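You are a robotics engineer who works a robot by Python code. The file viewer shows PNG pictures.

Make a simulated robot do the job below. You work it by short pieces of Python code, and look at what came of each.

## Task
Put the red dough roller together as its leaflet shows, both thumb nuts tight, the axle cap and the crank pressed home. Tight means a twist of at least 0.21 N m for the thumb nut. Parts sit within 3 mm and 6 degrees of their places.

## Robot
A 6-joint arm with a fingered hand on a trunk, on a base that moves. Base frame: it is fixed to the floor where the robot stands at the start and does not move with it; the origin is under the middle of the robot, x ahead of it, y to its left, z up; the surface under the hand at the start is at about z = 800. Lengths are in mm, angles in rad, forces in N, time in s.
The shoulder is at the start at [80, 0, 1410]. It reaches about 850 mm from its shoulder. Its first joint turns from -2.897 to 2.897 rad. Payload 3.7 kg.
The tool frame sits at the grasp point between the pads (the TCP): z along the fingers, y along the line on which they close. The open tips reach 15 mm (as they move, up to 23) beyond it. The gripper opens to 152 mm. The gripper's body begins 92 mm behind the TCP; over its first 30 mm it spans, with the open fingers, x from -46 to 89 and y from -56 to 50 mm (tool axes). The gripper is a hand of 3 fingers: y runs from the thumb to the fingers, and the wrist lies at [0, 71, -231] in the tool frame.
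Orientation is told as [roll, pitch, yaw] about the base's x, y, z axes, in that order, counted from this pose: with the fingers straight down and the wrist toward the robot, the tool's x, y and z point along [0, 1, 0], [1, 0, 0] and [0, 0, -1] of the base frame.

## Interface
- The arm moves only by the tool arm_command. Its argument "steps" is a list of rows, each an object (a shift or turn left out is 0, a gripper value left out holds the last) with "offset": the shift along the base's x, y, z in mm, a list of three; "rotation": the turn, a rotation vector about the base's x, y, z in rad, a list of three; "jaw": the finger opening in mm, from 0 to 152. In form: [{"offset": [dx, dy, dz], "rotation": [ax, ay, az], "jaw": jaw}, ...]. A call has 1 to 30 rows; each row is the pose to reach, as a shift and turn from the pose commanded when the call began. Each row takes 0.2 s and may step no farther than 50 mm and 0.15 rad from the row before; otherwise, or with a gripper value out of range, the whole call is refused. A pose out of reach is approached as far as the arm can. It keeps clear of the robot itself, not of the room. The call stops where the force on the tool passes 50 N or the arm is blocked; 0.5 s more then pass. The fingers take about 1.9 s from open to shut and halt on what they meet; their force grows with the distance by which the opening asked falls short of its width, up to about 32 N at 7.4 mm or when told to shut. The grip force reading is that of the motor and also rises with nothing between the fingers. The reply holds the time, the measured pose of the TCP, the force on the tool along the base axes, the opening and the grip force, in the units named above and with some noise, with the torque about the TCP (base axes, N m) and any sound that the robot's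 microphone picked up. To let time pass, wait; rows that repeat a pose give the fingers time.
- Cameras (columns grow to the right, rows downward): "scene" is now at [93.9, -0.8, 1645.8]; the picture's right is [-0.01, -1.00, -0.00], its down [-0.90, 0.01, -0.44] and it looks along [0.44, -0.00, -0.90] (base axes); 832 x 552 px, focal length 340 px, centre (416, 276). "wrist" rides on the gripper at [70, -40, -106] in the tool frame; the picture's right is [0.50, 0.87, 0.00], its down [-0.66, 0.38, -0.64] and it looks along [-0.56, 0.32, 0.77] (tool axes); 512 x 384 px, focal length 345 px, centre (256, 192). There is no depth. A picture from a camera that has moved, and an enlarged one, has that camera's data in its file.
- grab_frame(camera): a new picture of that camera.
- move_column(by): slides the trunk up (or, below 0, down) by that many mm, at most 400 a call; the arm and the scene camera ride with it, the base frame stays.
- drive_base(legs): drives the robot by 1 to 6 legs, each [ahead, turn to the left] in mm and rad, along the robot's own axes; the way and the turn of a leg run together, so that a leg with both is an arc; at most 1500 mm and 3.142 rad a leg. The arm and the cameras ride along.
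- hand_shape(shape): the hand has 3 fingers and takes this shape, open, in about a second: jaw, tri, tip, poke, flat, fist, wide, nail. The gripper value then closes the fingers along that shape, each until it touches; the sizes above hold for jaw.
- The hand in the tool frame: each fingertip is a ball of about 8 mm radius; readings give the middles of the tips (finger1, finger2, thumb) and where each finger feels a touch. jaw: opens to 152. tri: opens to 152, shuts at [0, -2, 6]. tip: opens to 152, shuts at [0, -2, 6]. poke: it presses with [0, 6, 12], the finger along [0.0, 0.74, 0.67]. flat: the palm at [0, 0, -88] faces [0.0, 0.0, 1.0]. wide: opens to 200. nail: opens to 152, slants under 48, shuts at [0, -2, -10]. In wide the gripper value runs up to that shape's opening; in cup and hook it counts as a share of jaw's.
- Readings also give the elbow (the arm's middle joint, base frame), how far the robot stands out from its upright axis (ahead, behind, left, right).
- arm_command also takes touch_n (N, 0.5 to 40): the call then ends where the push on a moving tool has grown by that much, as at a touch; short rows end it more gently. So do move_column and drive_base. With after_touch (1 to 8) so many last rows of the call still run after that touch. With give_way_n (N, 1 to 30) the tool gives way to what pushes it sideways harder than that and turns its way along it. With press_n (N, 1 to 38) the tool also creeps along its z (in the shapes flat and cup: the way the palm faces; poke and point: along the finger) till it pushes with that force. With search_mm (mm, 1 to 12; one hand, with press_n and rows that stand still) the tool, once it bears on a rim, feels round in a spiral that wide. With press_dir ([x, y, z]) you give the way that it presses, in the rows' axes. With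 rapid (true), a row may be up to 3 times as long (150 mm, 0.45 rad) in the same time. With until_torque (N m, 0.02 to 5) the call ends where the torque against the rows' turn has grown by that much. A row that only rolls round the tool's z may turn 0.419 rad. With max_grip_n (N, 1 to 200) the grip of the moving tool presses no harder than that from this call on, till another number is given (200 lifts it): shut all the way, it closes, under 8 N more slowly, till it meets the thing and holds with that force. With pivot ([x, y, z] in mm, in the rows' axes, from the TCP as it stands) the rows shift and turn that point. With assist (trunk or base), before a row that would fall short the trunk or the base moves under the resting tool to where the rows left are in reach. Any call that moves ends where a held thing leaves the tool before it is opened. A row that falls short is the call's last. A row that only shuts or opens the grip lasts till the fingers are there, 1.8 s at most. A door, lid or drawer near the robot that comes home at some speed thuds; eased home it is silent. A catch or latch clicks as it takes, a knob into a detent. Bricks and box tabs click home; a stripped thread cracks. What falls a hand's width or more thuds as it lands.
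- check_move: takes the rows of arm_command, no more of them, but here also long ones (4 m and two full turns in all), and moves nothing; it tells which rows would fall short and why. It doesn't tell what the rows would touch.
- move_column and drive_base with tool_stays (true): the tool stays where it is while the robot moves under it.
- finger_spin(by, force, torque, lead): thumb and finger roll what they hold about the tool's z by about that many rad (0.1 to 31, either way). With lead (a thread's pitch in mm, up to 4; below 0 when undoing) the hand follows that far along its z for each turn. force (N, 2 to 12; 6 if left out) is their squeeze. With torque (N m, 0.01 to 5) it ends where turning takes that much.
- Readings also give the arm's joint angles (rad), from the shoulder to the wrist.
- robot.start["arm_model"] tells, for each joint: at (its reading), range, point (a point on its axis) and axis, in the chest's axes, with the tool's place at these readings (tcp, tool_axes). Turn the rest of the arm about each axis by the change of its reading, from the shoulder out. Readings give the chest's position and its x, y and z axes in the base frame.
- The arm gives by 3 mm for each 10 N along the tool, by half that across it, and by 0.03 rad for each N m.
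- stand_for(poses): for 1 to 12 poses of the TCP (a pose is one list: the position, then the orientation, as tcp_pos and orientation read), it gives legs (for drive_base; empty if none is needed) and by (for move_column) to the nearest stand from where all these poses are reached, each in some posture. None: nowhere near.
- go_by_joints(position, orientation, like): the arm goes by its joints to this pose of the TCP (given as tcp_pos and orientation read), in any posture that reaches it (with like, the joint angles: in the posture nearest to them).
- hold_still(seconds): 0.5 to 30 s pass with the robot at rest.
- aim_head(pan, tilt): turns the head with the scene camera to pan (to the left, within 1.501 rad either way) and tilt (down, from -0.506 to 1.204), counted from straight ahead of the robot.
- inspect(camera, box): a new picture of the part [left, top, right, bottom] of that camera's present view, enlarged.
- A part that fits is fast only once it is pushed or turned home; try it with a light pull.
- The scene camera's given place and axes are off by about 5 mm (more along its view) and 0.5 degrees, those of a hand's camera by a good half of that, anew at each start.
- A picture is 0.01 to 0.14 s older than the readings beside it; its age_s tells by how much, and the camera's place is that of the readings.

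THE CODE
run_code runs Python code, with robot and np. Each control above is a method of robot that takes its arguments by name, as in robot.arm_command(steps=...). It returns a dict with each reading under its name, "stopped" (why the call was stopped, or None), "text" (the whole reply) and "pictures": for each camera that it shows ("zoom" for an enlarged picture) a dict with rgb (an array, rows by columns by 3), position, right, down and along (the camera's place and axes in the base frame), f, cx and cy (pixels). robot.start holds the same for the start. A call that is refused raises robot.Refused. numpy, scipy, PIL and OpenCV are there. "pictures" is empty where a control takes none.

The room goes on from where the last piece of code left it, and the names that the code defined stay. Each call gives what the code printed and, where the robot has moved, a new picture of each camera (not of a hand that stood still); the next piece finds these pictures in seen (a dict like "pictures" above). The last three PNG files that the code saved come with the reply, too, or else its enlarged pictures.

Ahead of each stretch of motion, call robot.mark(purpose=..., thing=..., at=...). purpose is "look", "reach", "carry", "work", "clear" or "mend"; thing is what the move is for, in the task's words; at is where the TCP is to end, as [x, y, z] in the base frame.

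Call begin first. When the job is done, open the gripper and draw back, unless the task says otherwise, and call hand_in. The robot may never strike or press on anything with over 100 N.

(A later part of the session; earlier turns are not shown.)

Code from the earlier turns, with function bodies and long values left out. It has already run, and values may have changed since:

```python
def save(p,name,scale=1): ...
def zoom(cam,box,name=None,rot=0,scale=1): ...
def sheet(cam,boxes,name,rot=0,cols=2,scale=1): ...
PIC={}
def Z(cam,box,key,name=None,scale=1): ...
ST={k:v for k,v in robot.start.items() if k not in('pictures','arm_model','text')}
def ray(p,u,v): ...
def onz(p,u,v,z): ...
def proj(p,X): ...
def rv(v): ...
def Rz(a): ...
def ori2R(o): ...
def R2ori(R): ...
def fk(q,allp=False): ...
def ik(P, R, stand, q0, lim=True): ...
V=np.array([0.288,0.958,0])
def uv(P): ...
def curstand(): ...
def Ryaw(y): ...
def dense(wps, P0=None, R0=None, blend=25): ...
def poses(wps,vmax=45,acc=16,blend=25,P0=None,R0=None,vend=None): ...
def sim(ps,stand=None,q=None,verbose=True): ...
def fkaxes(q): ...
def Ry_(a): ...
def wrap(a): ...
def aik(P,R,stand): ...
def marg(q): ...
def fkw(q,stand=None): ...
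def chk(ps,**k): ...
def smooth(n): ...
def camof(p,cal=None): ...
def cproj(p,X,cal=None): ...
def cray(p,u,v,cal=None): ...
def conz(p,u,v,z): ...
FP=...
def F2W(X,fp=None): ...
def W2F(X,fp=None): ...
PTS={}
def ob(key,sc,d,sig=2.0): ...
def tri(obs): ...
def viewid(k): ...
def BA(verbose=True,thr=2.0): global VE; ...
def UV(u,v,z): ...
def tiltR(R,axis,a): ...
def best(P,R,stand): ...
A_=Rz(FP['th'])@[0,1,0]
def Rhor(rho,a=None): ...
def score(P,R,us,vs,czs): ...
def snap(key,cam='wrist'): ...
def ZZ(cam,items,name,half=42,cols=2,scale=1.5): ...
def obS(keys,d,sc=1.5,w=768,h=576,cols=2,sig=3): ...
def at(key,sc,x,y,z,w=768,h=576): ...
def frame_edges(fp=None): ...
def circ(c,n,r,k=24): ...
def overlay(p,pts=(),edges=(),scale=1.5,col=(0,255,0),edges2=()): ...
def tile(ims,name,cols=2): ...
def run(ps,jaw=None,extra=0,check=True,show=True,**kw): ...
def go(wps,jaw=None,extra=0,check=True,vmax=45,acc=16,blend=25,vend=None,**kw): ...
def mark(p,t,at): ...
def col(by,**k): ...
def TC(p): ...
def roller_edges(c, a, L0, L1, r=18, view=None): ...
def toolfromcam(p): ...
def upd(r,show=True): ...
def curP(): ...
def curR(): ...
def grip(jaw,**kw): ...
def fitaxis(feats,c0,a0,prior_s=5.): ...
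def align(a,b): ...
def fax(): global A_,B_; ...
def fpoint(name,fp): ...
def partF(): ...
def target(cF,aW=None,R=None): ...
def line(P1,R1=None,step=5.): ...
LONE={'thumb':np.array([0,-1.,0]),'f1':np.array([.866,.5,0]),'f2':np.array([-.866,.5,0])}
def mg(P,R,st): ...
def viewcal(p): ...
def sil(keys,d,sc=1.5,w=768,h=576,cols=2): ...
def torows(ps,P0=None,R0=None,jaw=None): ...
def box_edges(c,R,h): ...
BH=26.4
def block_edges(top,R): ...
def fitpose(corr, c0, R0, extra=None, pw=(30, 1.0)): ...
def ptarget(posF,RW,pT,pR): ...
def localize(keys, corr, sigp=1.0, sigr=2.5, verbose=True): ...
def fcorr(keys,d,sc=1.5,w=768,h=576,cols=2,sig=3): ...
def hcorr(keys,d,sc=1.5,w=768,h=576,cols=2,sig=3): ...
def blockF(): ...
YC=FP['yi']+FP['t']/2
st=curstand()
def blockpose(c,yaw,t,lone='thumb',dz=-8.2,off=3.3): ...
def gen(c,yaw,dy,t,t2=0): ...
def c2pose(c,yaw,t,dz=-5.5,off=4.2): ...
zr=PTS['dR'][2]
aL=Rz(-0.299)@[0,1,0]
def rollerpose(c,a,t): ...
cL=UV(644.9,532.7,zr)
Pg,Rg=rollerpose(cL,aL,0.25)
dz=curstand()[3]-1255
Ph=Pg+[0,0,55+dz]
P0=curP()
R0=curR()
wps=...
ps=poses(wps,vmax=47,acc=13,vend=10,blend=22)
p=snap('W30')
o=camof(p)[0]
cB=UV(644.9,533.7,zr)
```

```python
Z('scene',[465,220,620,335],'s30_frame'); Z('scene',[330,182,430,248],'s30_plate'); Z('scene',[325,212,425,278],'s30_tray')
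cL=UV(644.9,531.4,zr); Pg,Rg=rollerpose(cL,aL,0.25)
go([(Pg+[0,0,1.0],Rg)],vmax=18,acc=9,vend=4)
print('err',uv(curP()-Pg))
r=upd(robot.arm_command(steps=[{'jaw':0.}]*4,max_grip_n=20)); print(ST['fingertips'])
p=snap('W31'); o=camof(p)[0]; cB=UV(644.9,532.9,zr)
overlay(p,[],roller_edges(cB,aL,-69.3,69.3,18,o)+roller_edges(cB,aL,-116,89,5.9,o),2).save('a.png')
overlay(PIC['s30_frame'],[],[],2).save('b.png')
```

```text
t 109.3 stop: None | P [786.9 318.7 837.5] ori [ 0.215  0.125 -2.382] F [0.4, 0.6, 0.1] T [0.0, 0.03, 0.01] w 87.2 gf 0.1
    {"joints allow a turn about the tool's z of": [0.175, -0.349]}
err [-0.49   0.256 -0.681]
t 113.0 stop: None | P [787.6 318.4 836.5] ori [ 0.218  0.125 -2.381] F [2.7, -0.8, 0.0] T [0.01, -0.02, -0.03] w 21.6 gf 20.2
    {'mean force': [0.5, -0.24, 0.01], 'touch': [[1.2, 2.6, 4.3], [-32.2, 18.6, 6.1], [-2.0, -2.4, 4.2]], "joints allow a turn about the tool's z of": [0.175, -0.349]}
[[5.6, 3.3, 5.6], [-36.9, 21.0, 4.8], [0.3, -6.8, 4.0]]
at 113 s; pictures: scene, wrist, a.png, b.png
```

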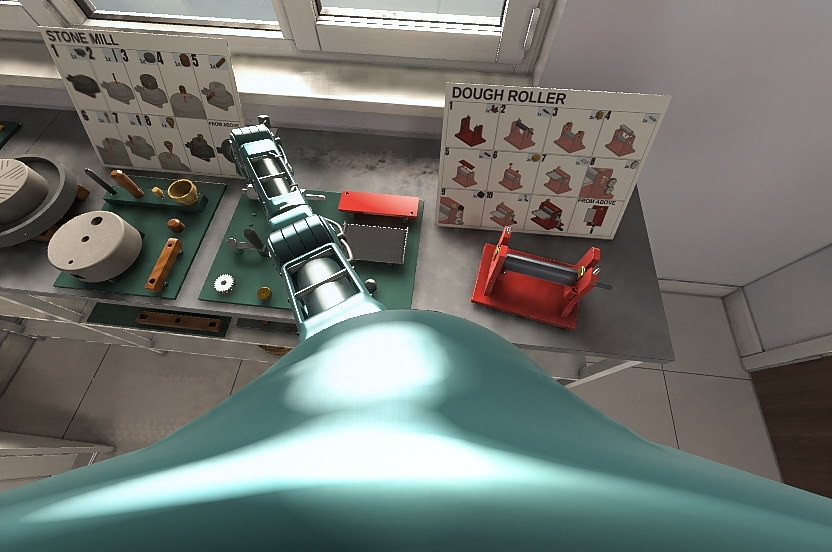

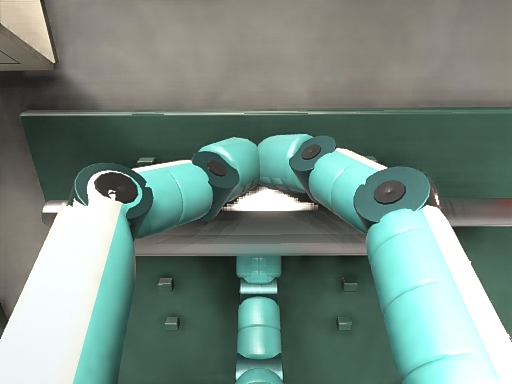

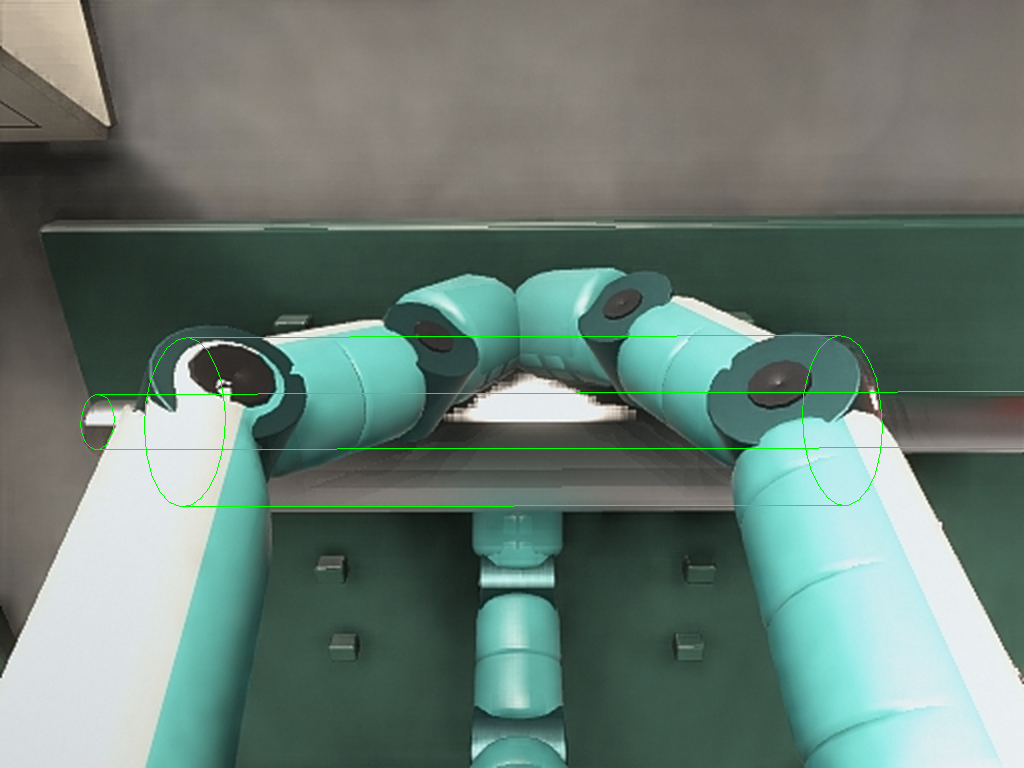

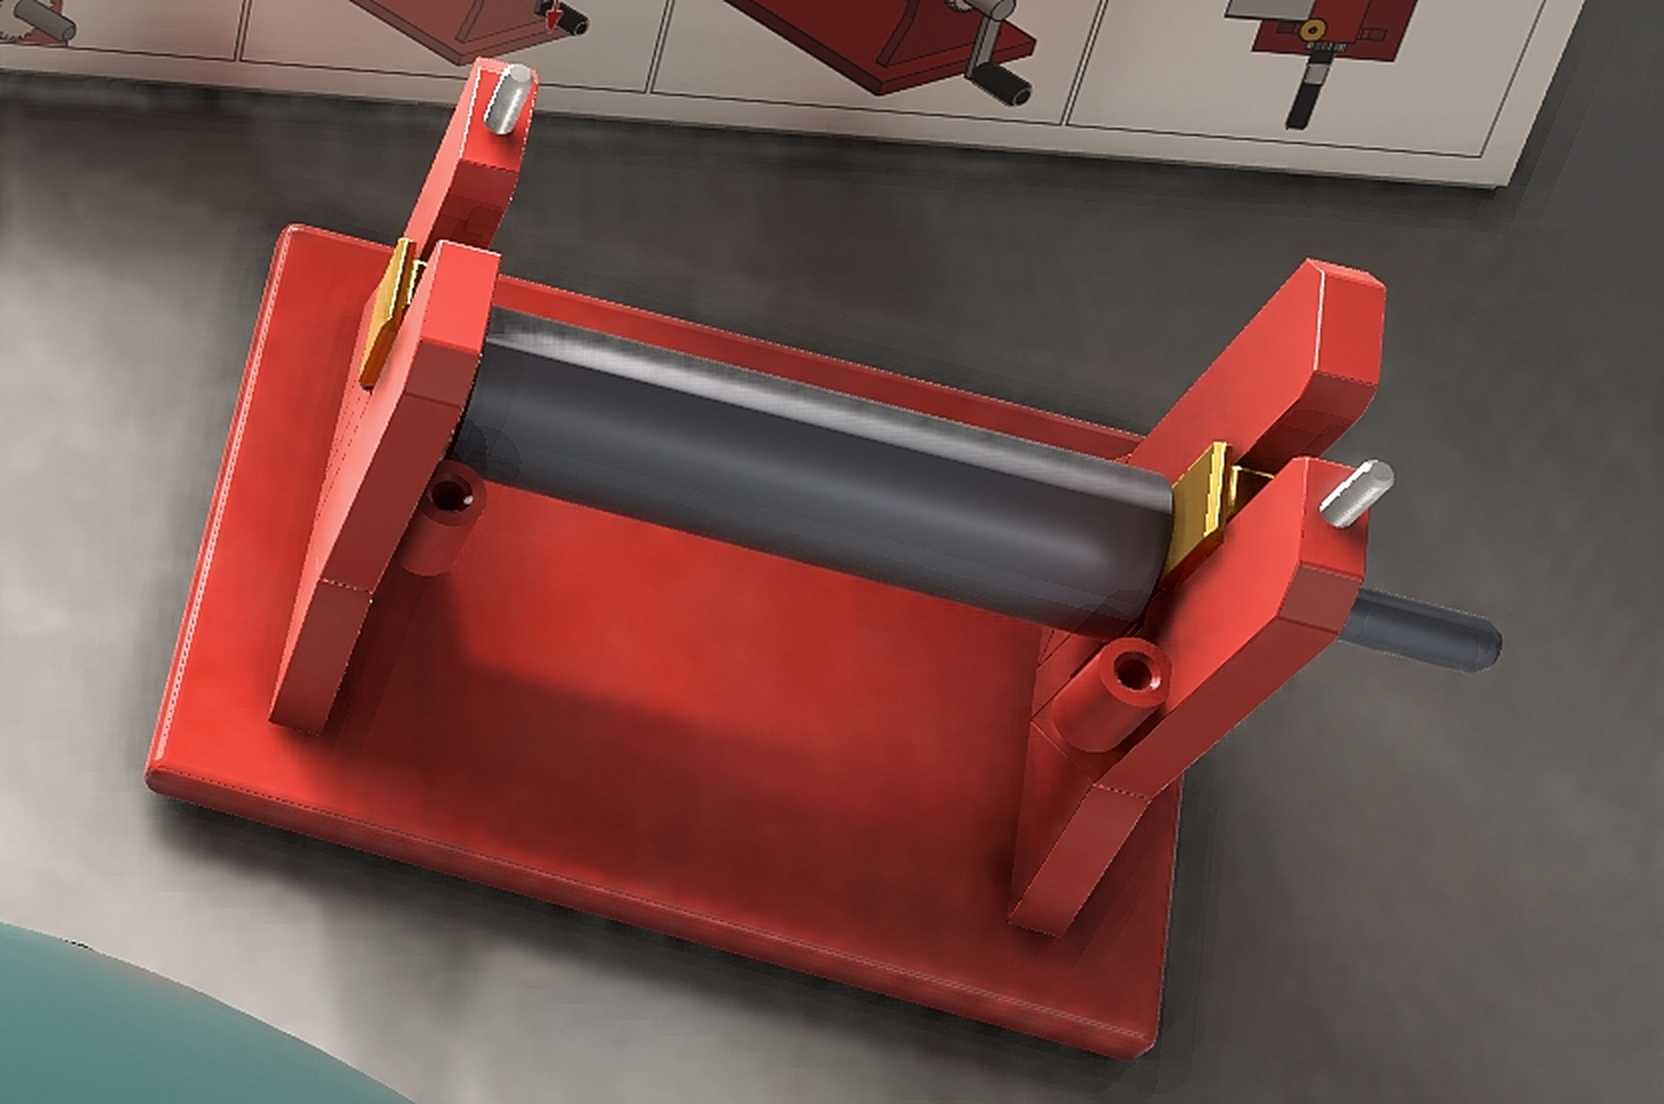

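```python
cT=curR().T@(cB-curP()); aT=curR().T@aL
mark('carry','light roller',F2W([18,0,125]))
col(205); print(ST['fingertips'])
p=snap('W32'); o=camof(TC(p))[0]
overlay(TC(p),[],roller_edges(cT,aT,-69.3,69.3,18,o)+roller_edges(cT,aT,-116,89,5.9,o),2).save('a.png')
```

```text
t 116.0 stop: None | P [ 787.6  319.8 1041.3] ori [ 0.216  0.123 -2.382] F [-0.7, 0.0, -4.7] T [-0.03, -0.07, -0.01] w 21.5 gf 20.5
    {'touch': [[2.0, 2.7, 4.8], [-33.0, 19.4, 5.1], [-0.6, -2.7, 3.3]]}
[[5.6, 3.3, 5.6], [-36.9, 21.0, 4.8], [-0.3, -7.4, 2.9]]
at 116 s; pictures: scene, wrist, a.png
```

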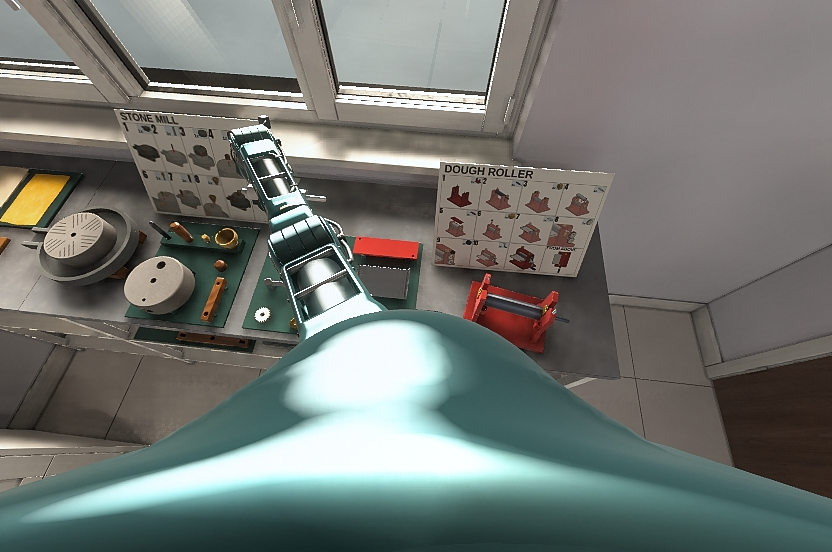

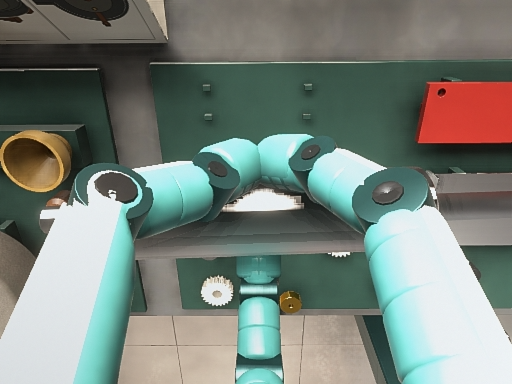

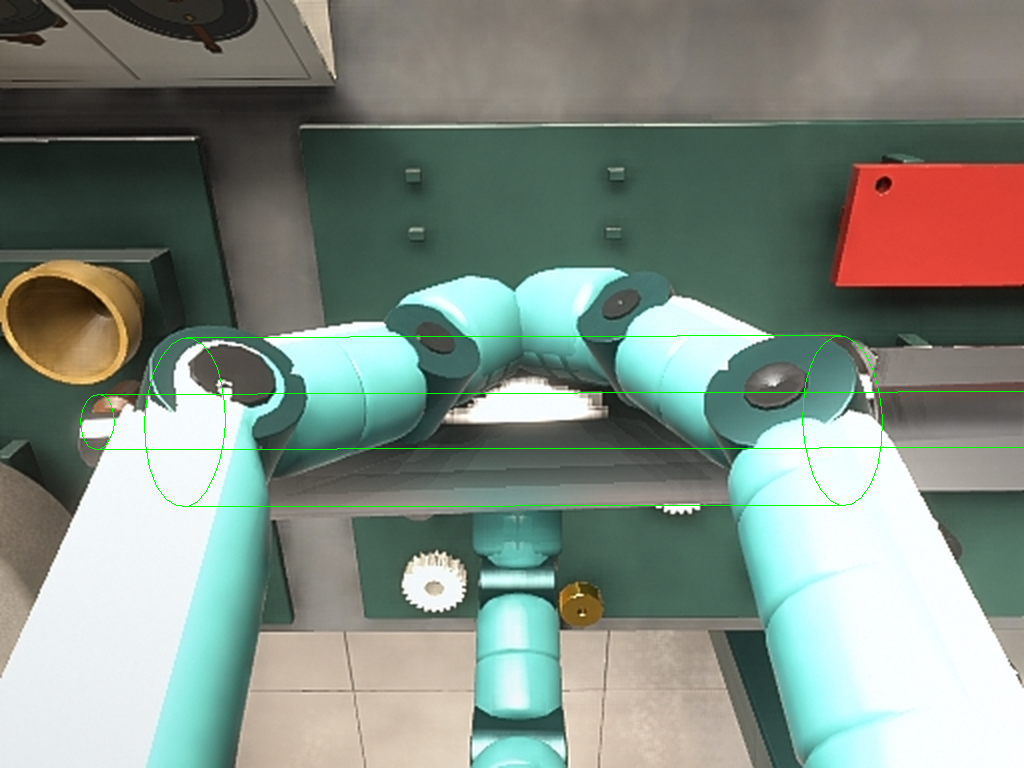

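```python
aT=rv(LONE['f2']*0.0)@aT; aT=aT+np.array([0,0,-0.035]); aT/=np.linalg.norm(aT)
Rn=rv(-A_*0.05)@Ryaw(FP['th']-np.radians(120)); Rf=align(Rn@aT,A_)@Rn
Pf=F2W([0,0,188])-Rf@cT
wps=[(UV(545,280,1035),tiltR(Ryaw(np.radians(-141)),-V,0.12)),(Pf+[0,0,14]+V*70,Rf),(Pf,Rf)]
ps=poses(wps,vmax=38,acc=9,vend=7); print(len(ps),[mg(P,R,curstand())[0] for P,R in ps])
run(ps,extra=1); print(ST['fingertips'])
p=snap('W33'); c=curP()+curR()@cT; a=curR()@aT; o=camof(p)[0]
overlay(p,[],frame_edges(),2.5,edges2=roller_edges(c,a,-69.3,69.3,18,o)+roller_edges(c,a,-116,89,5.9,o)).save('a.png')
ZZ('wrist',{'w33_L':(90,110),'w33_R':(405,100),'w33_a':(85,222),'w33_c':(460,210),'w33_m1':(175,245),'w33_m2':(335,240)},'b.png',half=52)
ZZ('scene',{'s33_L':(492,283),'s33_R':(580,303)},'c.png',half=30,scale=1)
```

```text
21 [0.41, 0.41, 0.41, 0.41, 0.43, 0.44, 0.46, 0.49, 0.5, 0.45, 0.41, 0.36, 0.32, 0.27, 0.23, 0.19, 0.17, 0.16, 0.16, 0.16, 0.16]
t 120.9 stop: None | P [ 445.2 -209.6  999.8] ori [ 0.055 -0.004 -2.573] F [0.6, 0.6, -3.7] T [-0.05, -0.1, -0.04] w 21.9 gf 19.6
    {'touch': [[1.6, 2.4, 4.2], [-32.6, 18.5, 6.1], None], "joints allow a turn about the tool's z of": [1.222, -0.175]}
[[5.1, 2.6, 5.4], [-36.9, 21.0, 4.8], [0.0, -5.6, 3.2]]
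at 121 s; pictures: scene, wrist, a.png, b.png, c.png
```

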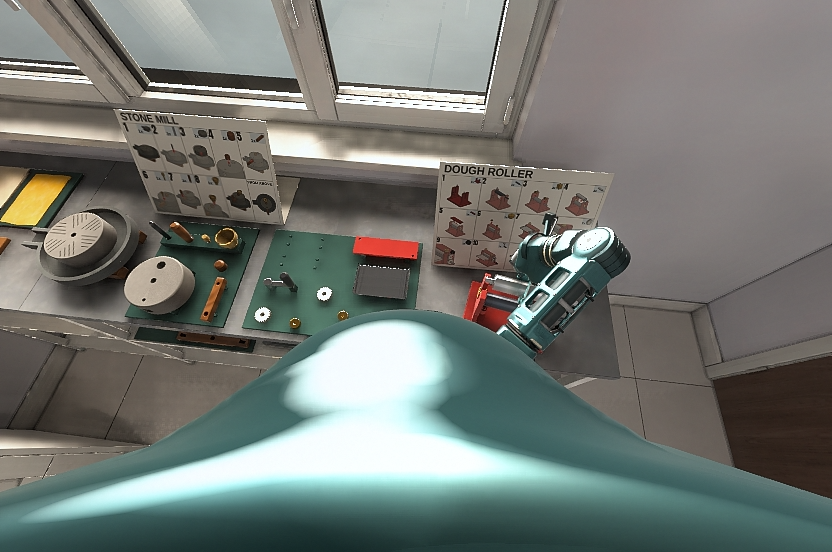

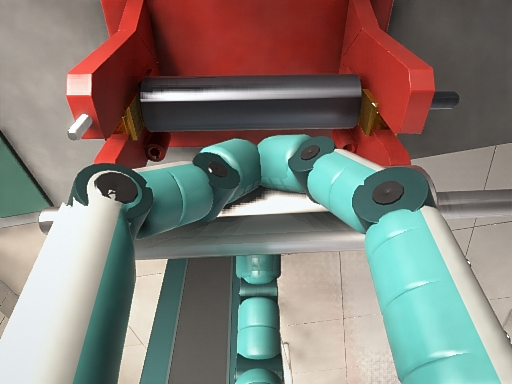

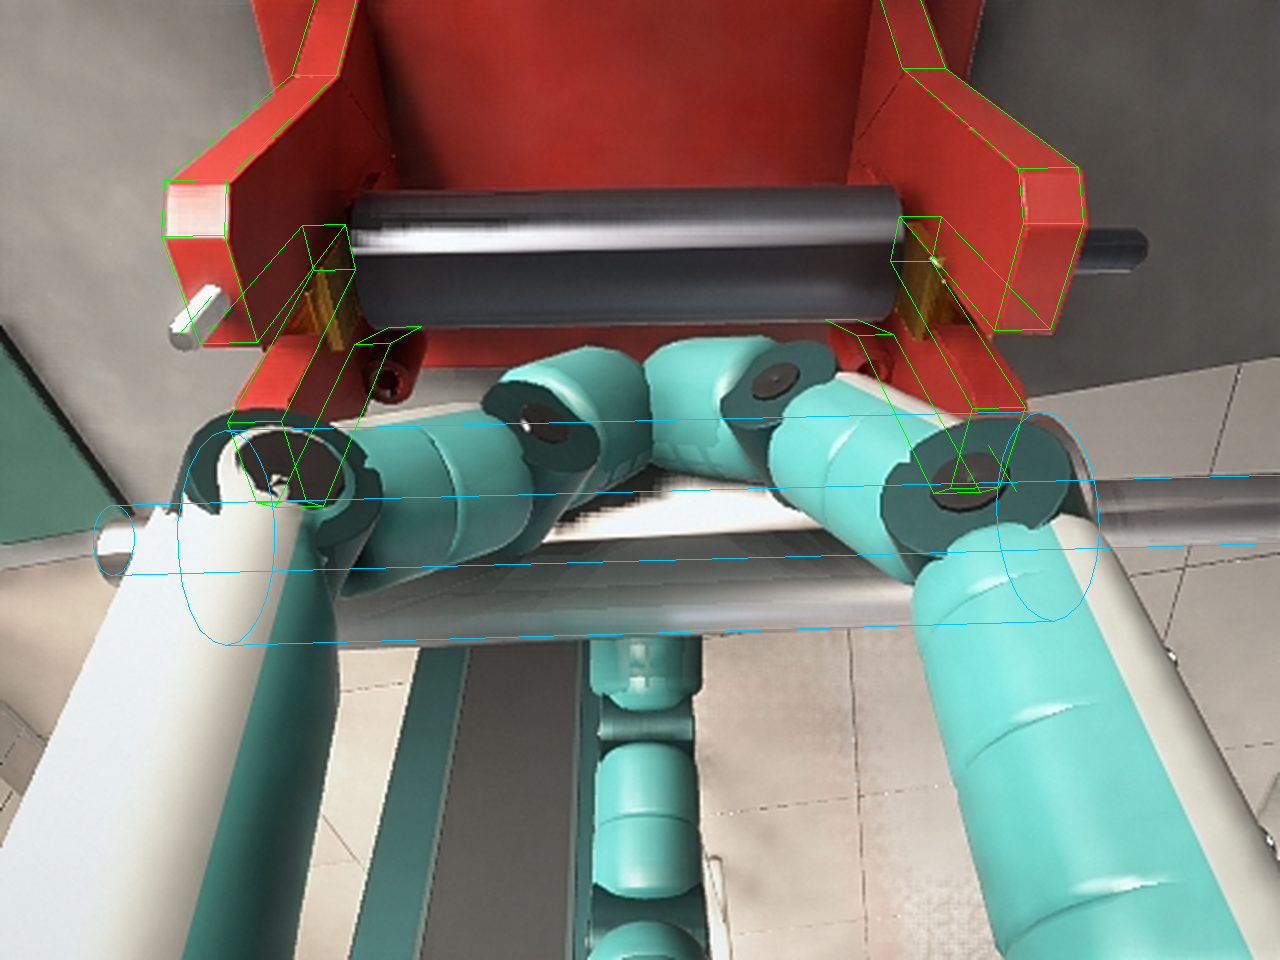

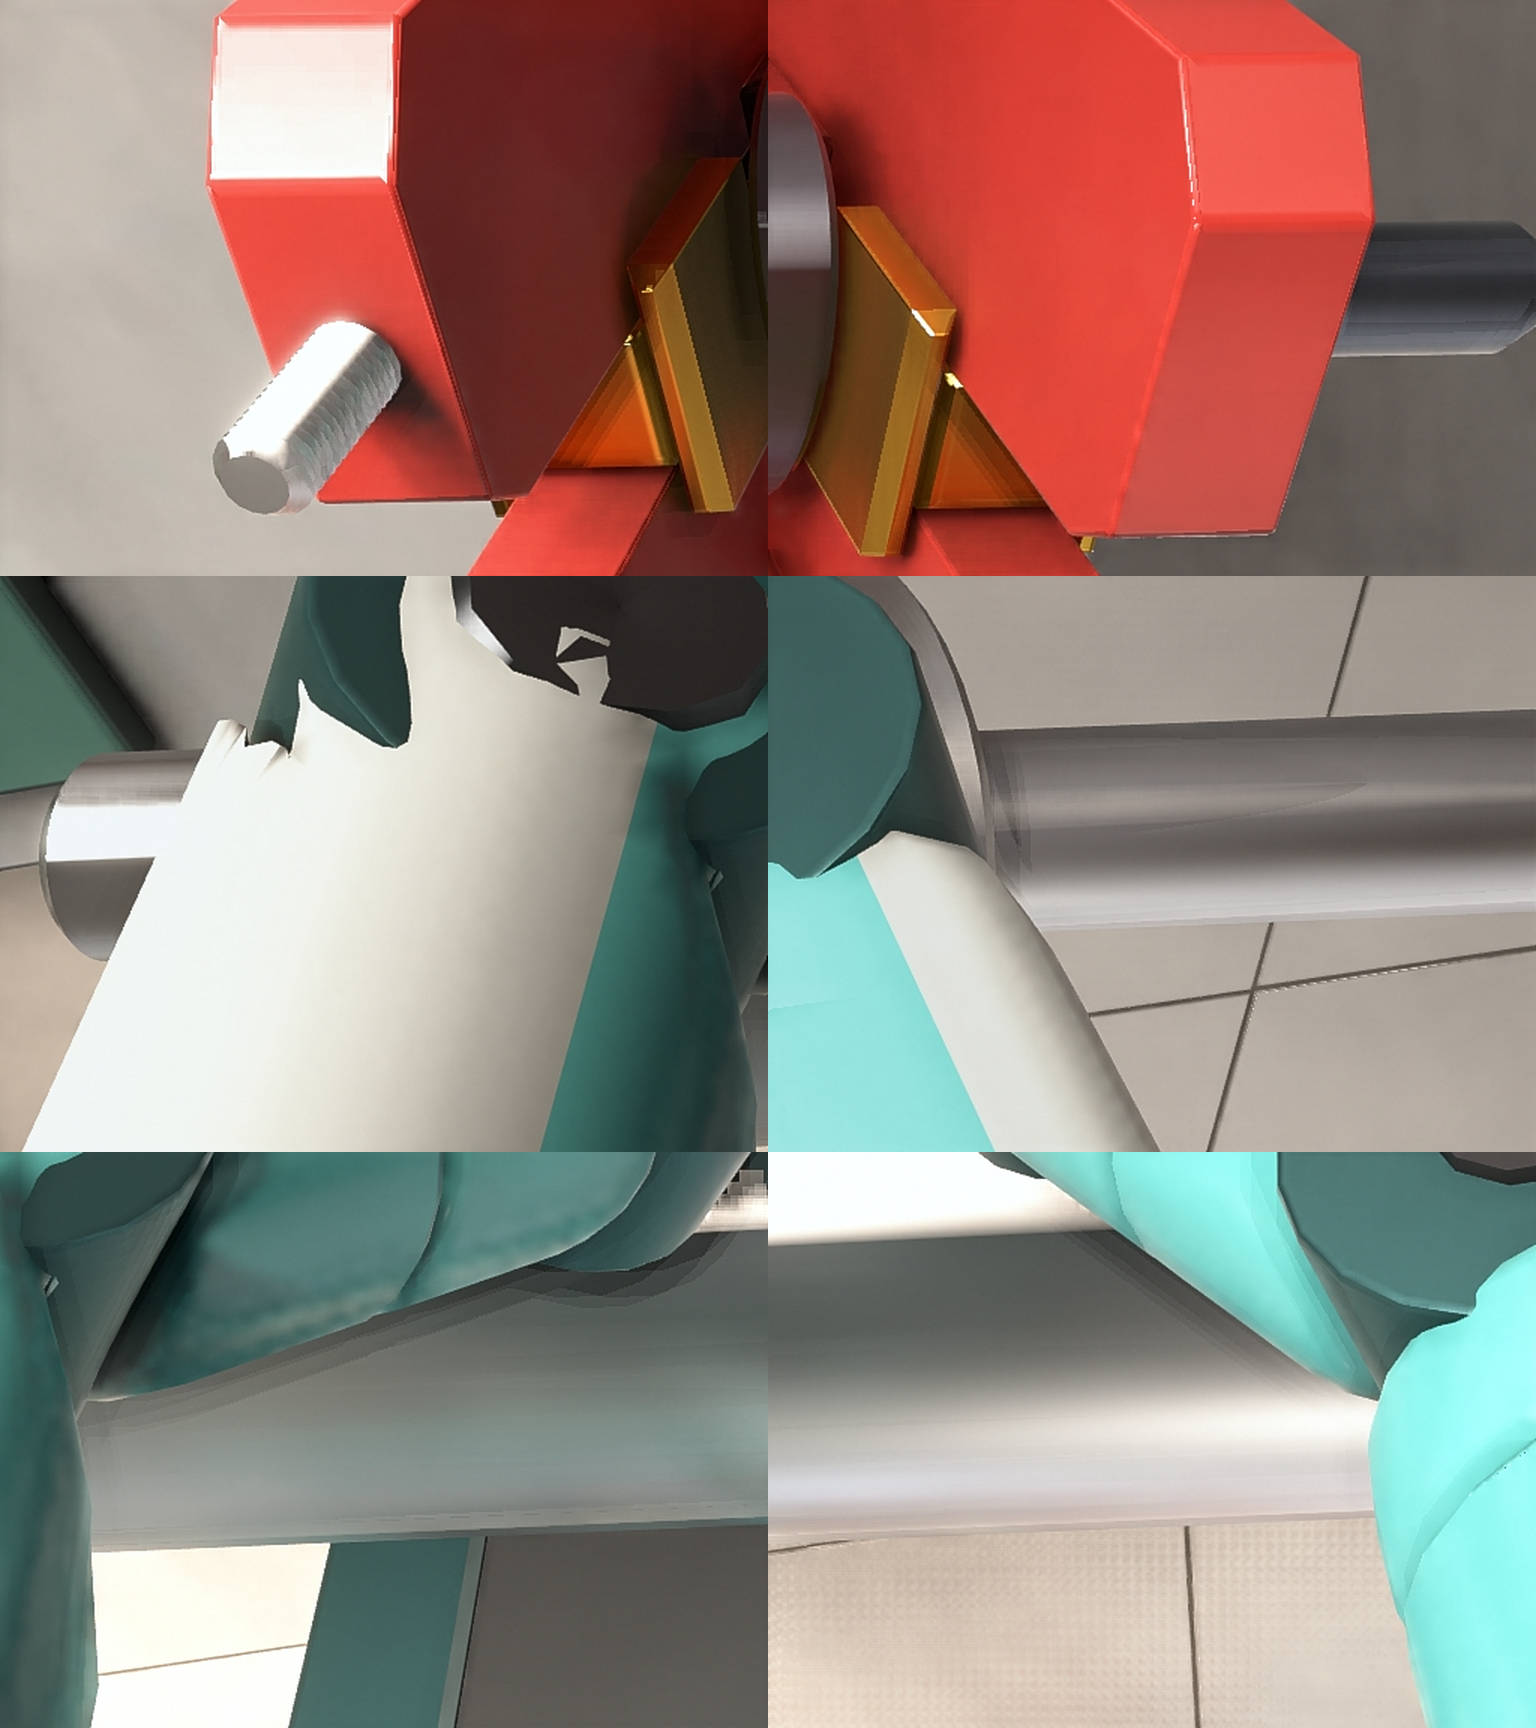

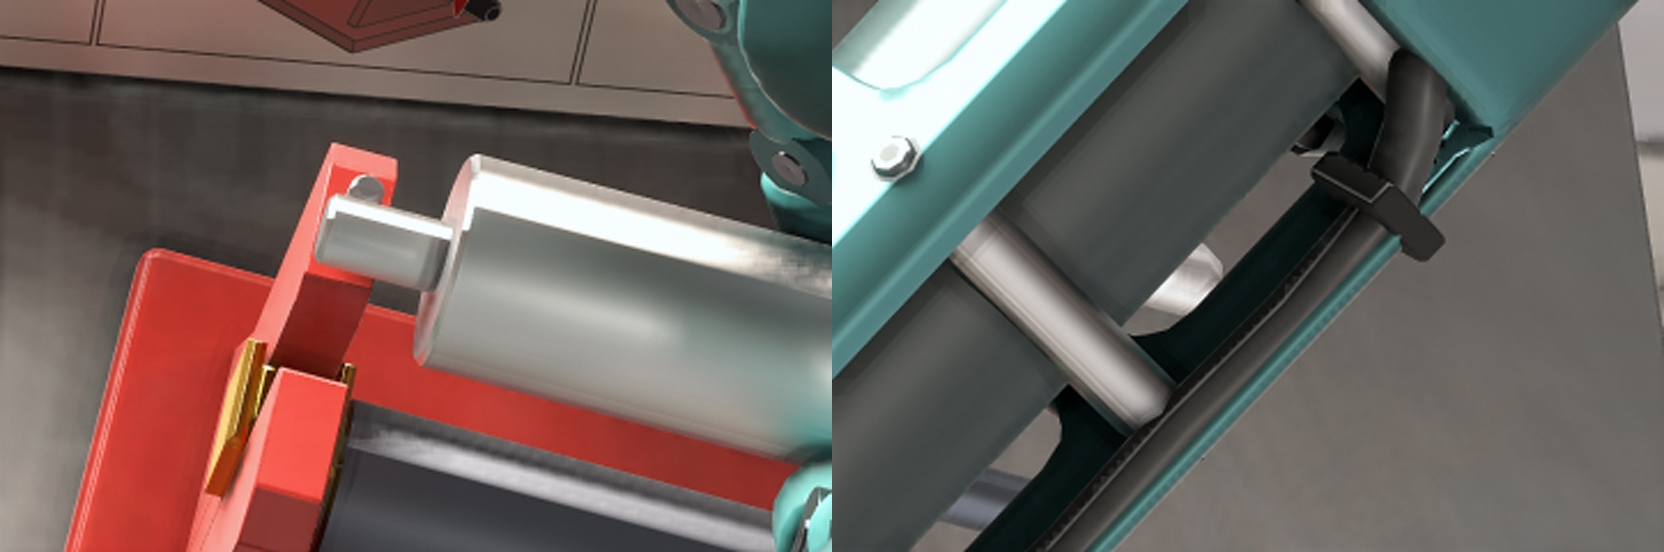

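```python
K=['w33_L','w33_R','w33_a','w33_c','w33_m1','w33_m2']
localize(K,fcorr(K,[('F.L.ch.o.f',(215,18)),('F.L.ch.i.f',(402,12)),('F.L.top.o.f',(208,185)),('F.L.top.i.f',(397,184)),('F.L.tops.i.f',(493,499)),('F.L.tops.o.f',(320,502)),('F.L.stud',(256,482)),('F.R.ch.i.f',(1181,57)),('F.R.ch.o.f',(1360,53)),('F.R.top.i.f',(1198,226)),('F.R.top.o.f',(1376,220)),('F.R.tops.i.f',(1112,537)),('F.R.tops.o.f',(1275,533))])+[(F2W(fpoint('F.L.sock',FP)),'W33',386/2.5,380/2.5,0.8)])
fe=sil(K,[('sil',18,.1,(100,1552)),('sil',18,.1,(480,1537)),('sil',18,.1,(790,1550)),('sil',18,.1,(1370,1519)),('sil',5.9,.1,(1000,731)),('sil',5.9,.1,(1525,710)),('sil',5.9,.1,(1060,929)),('sil',5.9,.1,(1525,911)),('sil',5.9,.1,(150,751)),('sil',5.9,.15,(106,961)),('rim',-68.8,18,.4,(991,800)),('rim',88.5,5.9,.7,(41,870))])
fe+=sil(['s33_L','s33_R'],[('sil',5.9,.5,(400,209)),('sil',5.9,.5,(380,278)),('sil',18,.5,(500,158)),('sil',18,.5,(450,374)),('pt',69.3,.7,(441,259)),('sil',5.9,.7,(1202,243)),('sil',5.9,.7,(1170,314))],sc=1,w=832,h=552)
c,a=fitaxis(fe,curP()+curR()@cT,A_); print(W2F(c),a@Rz(FP['th']))
cT=curR().T@(c-curP()); aT=curR().T@a; print(cT,aT)
```

```text
view res [ 0.7 -0.  -0.2  1.2  0.1  0.1 -0.9 -0.5 -0.7 -0.4 -0.1 -0.4  0.2 -0.2  0.8  0.6  0.2  1.1 -0.2 -1.2  0.  -0.1 -0.6 -0.7  0.1 -0.3  0.6  1.1] err [-0.7 -0.8  0.1 -0.2 -0.3 -0.4] shift [ 0.55  0.77 -0.53]
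res [-1.1 -0.5  3.2 -0.4  0.2  0.7 -0.3  0.1  0.5  0.4  0.8  0.7 -0.1 -0.  -0.   0.3  0.1 -0.7  0.3 -0.4  1.  -0.  -0.   0.   0.  -0.   0. ] sd [0.23  0.321 0.157 0.002 0.002]
[ -3.541  -0.555 188.892] [-0.011  1.     0.014]
[-17.572   8.914   1.217] [-0.507 -0.861 -0.045]
at 121 s; pictures: none, as the robot has not moved
```

```python
go([target([0,0,156])],vmax=14,acc=7,vend=3,extra=1)
print(partF(),ST['fingertips'])
p=snap('W34'); c=curP()+curR()@cT; a=curR()@aT; o=camof(p)[0]
ZZ('wrist',{'w34_L':(75,135),'w34_R':(435,125),'w34_a':(85,222),'w34_c':(460,210)},'b.png',half=52)
E2=roller_edges(c,a,-69.3,69.3,18,o)+roller_edges(c,a,-116,89,5.9,o)
tile([overlay(PIC[k],[],frame_edges(),1.5,edges2=E2) for k in ('w34_L','w34_R','w34_a','w34_c')],'b.png')
```

```text
t 122.6 stop: None | P [ 449.5 -213.1  966.9] ori [ 0.063 -0.018 -2.589] F [-0.4, 1.1, -4.9] T [-0.04, -0.08, -0.01] w 21.9 gf 19.8
    {'touch': [[2.3, 2.4, 3.8], [-33.2, 18.9, 6.3], None], "joints allow a turn about the tool's z of": [1.222, -0.349]}
(array([  1.43,  -2.15, 156.49]), array([ 0.005,  1.   , -0.002])) [[5.1, 2.6, 5.4], [-36.9, 21.0, 4.8], [0.0, -5.6, 3.2]]
at 123 s; pictures: scene, wrist, b.png
```

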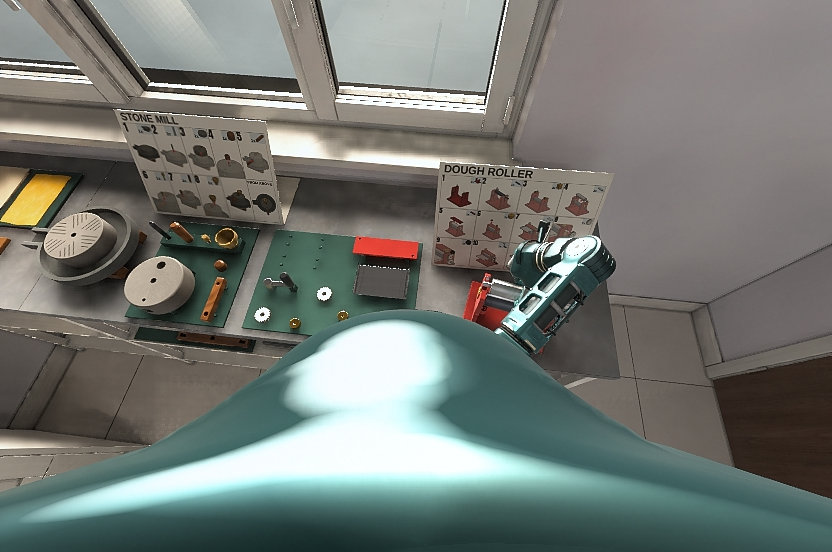

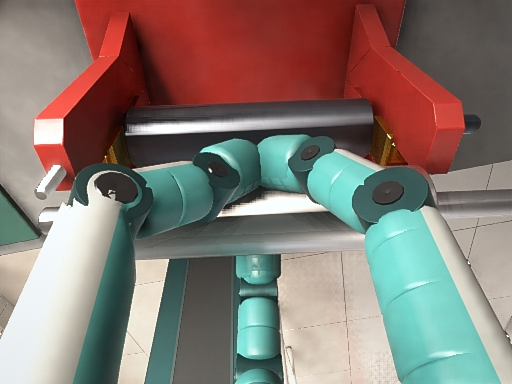

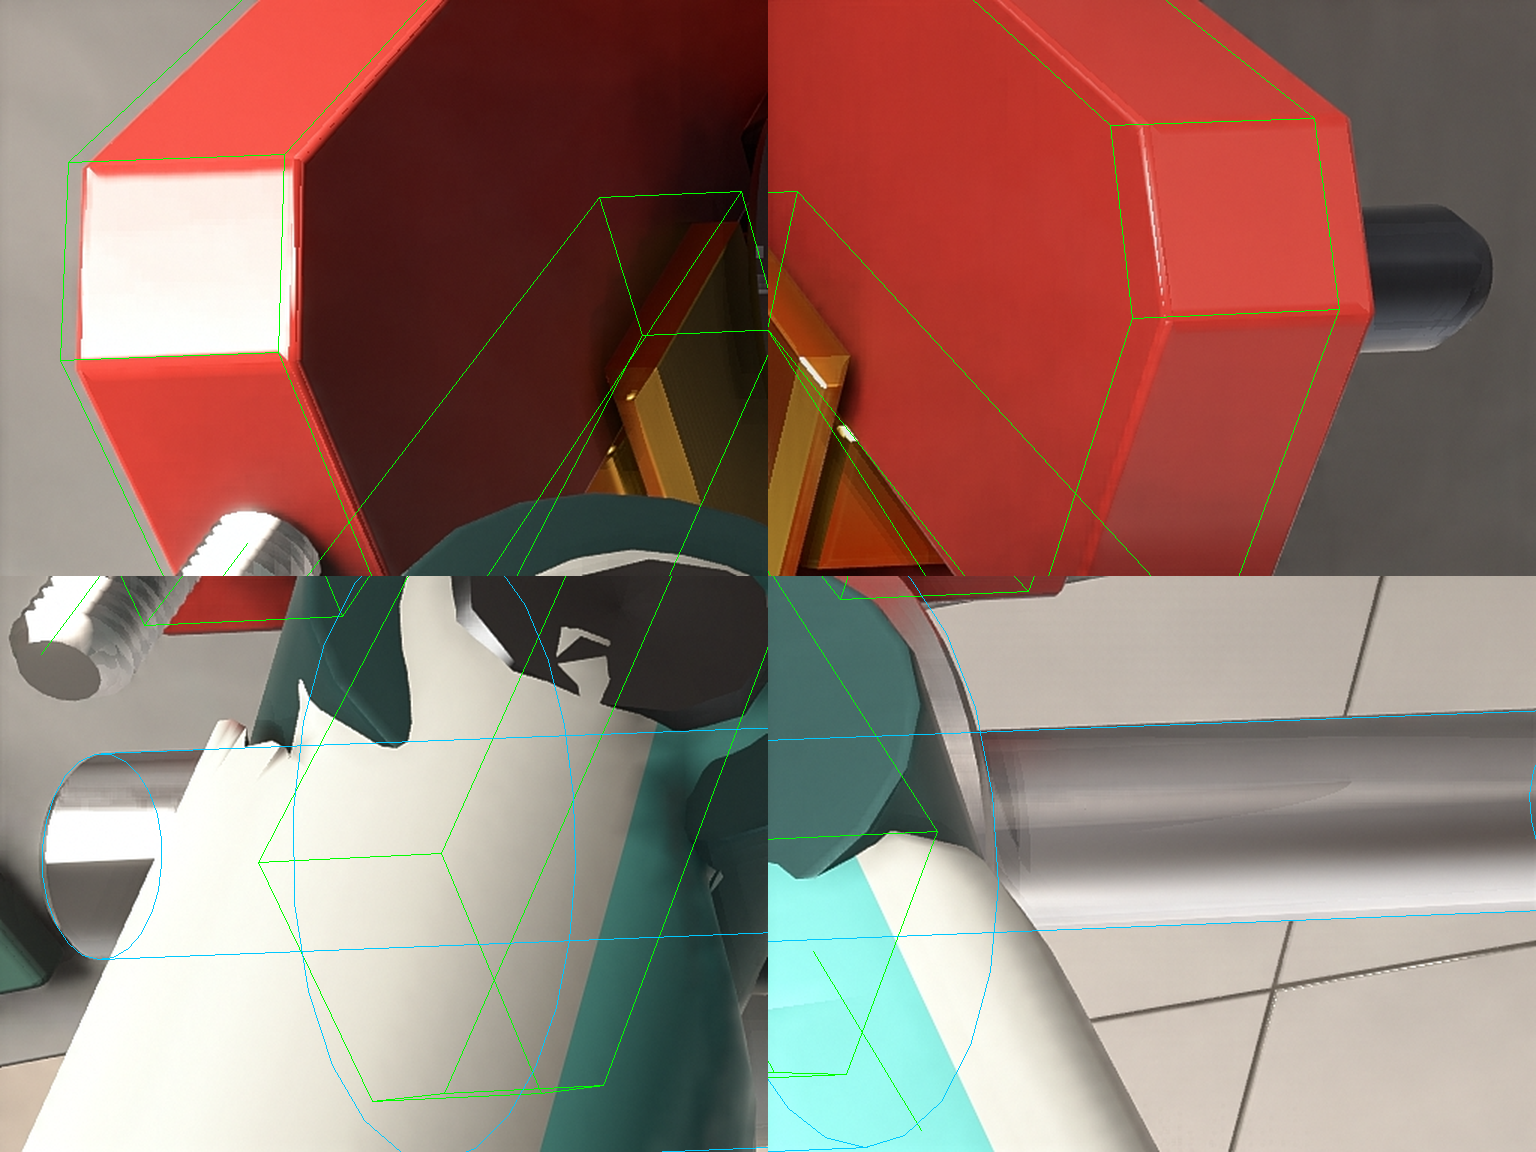

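```python
K=['w34_L','w34_R','w34_a','w34_c']
localize(K,fcorr(K,[('F.L.ch.o.f',(84,165)),('F.L.ch.i.f',(302,159)),('F.L.top.o.f',(77,369)),('F.L.top.i.f',(299,361)),('F.L.tops.o.f',(163,634)),('F.L.stud',(59,670)),('F.R.ch.i.f',(1143,128)),('F.R.ch.o.f',(1350,120)),('F.R.top.i.f',(1166,324)),('F.R.top.o.f',(1375,314)),('F.R.tops.o.f',(1060,594))]))
print(partF())
P1,R1=target([0,0,152]); P2=P1-[0,0,152-114]
run([(P1,R1)]+[(P1+(P2-P1)*k/9,R1) for k in range(1,10)],touch_n=5)
print(partF(),ST['fingertips'])
```

```text
view res [ 0.4  1.3 -0.1  0.5  0.2 -0.  -0.8 -0.3 -0.5 -0.   0.4 -1.6  0.2  0.1 -0.2  0.1  0.3 -0.7 -0.2 -0.2  0.1  0.8] err [-1.4 -0.6  0.8 -0.8 -0.4  1. ] shift [-0.13  1.4  -1.  ]
(array([  1.3 ,  -0.73, 155.5 ]), array([ 0.006,  1.   , -0.003]))
t 125.3 stop: stopped in row 10: the force on the tool changed by as much as was asked; the commanded pose now lies on the row's line, as far along as the tool got | P [ 449.6 -209.7  929.7] ori [ 0.065 -0.018 -2.581] F [-0.7, 0.2, -3.3] T [-0.04, -0.06, 0.03] w 22.0 gf 20.4
    {'touch': [[2.4, 2.2, 3.6], [-33.5, 18.9, 5.9], None], "joints allow a turn about the tool's z of": [1.222, -0.698], 'stopped in row 10': "the force on the tool changed by as much as was asked; the commanded pose now lies on the row's line, as far along as the tool got"}
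(array([ -0.05,   0.74, 119.25]), array([-0.004,  1.   , -0.004])) [[5.1, 2.6, 5.4], [-36.9, 21.0, 4.8], [0.0, -5.6, 3.2]]
at 125 s; pictures: scene, wrist
```

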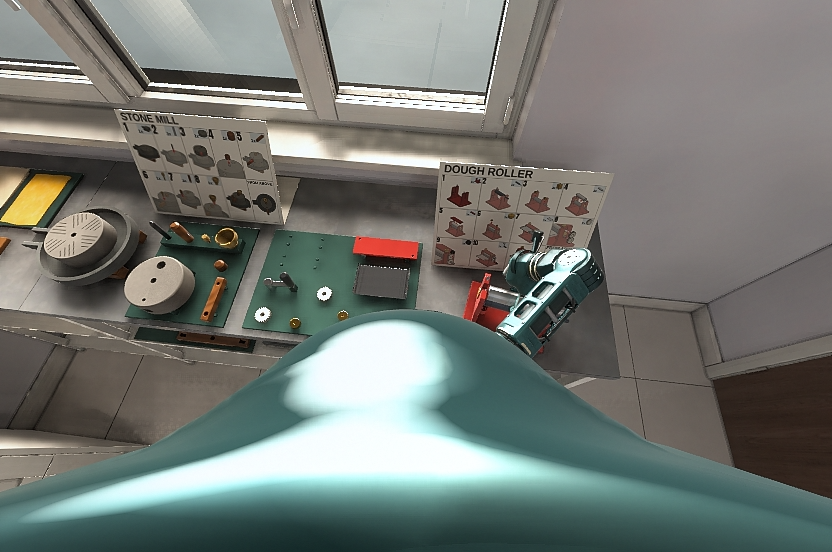

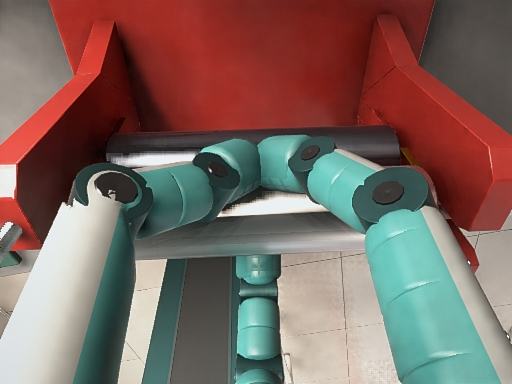

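```python
mark('clear','light roller',curP()+[0,0,80])
rows=[{'offset':[0,0,-1.0]},{'offset':[0,0,-1.2],'jaw':84.}]+[{'offset':[0,0,-1.2],'jaw':84.}]*2
r=upd(robot.arm_command(steps=rows)); print(ST['fingertips'])
p=snap('W35'); c=F2W([0,0,117.7]); o=camof(p)[0]
overlay(p,[],frame_edges(),2,edges2=roller_edges(c,A_,-69.3,69.3,18,o)+roller_edges(F2W([0,0,79.3]),A_,-69.3,69.3,18,o)).save('a.png')
```

```text
t 128.7 stop: None | P [ 449.2 -210.   929.3] ori [ 0.064 -0.019 -2.58 ] F [-0.4, 0.3, -0.4] T [0.01, 0.0, 0.0] w 84.1 gf 0.0
    {'mean force': [-0.11, -0.24, 0.11], "joints allow a turn about the tool's z of": [1.222, -0.698]}
[[42.7, 25.3, 5.8], [-43.9, 25.5, 6.3], [-0.1, -50.1, 5.7]]
at 129 s; pictures: scene, wrist, a.png
```

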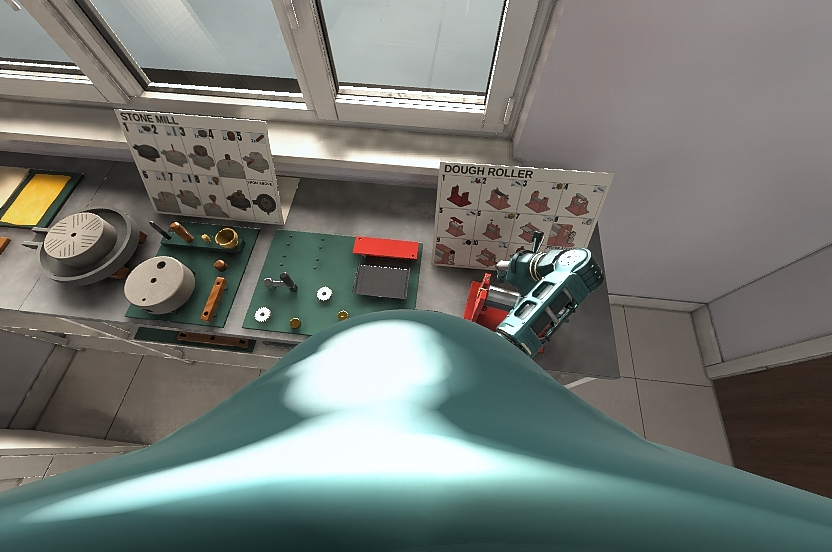

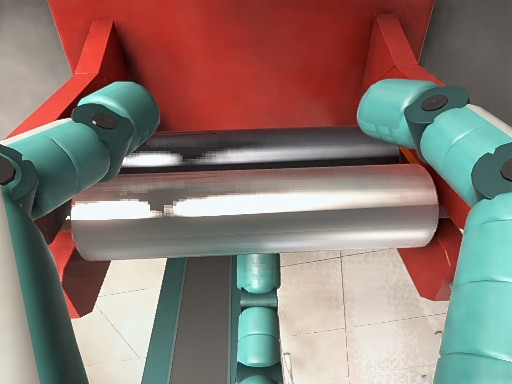

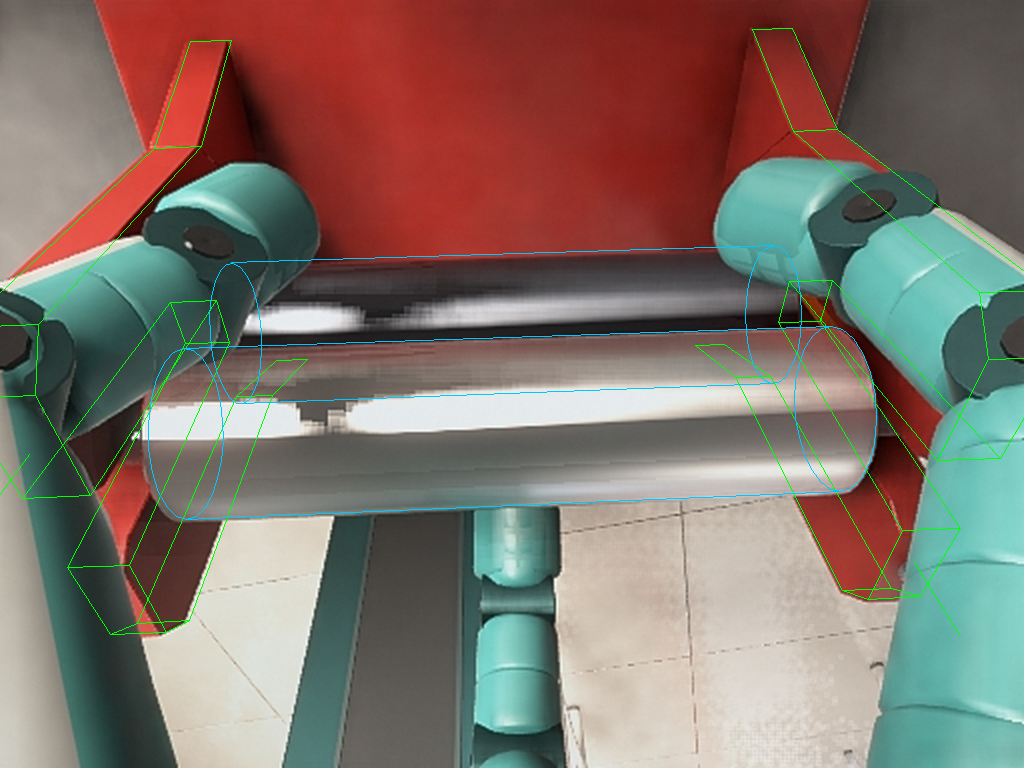

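```python
save(PIC['s30_plate'],'a.png',2); save(PIC['s30_tray'],'b.png',2); save(PIC['w1_plate'],'c.png',2.5)
for n in ('holeL','holeR','plNL','plNR','plFR','trFL','trFR','trNL','trNR'): print(n,uv(PTS[n]))
```

```text
holeL [656.324 364.35  840.765]
holeR [615.538 202.7   839.918]
plNL [608.816 376.472 839.883]
plNR [608.181 190.378 839.409]
plFR [663.545 190.823 840.226]
trFL [573.148 351.413 847.121]
trFR [572.301 206.248 846.867]
trNL [483.805 351.68  847.134]
trNR [482.812 204.775 844.937]
at 129 s; pictures: a.png, b.png, c.png
```

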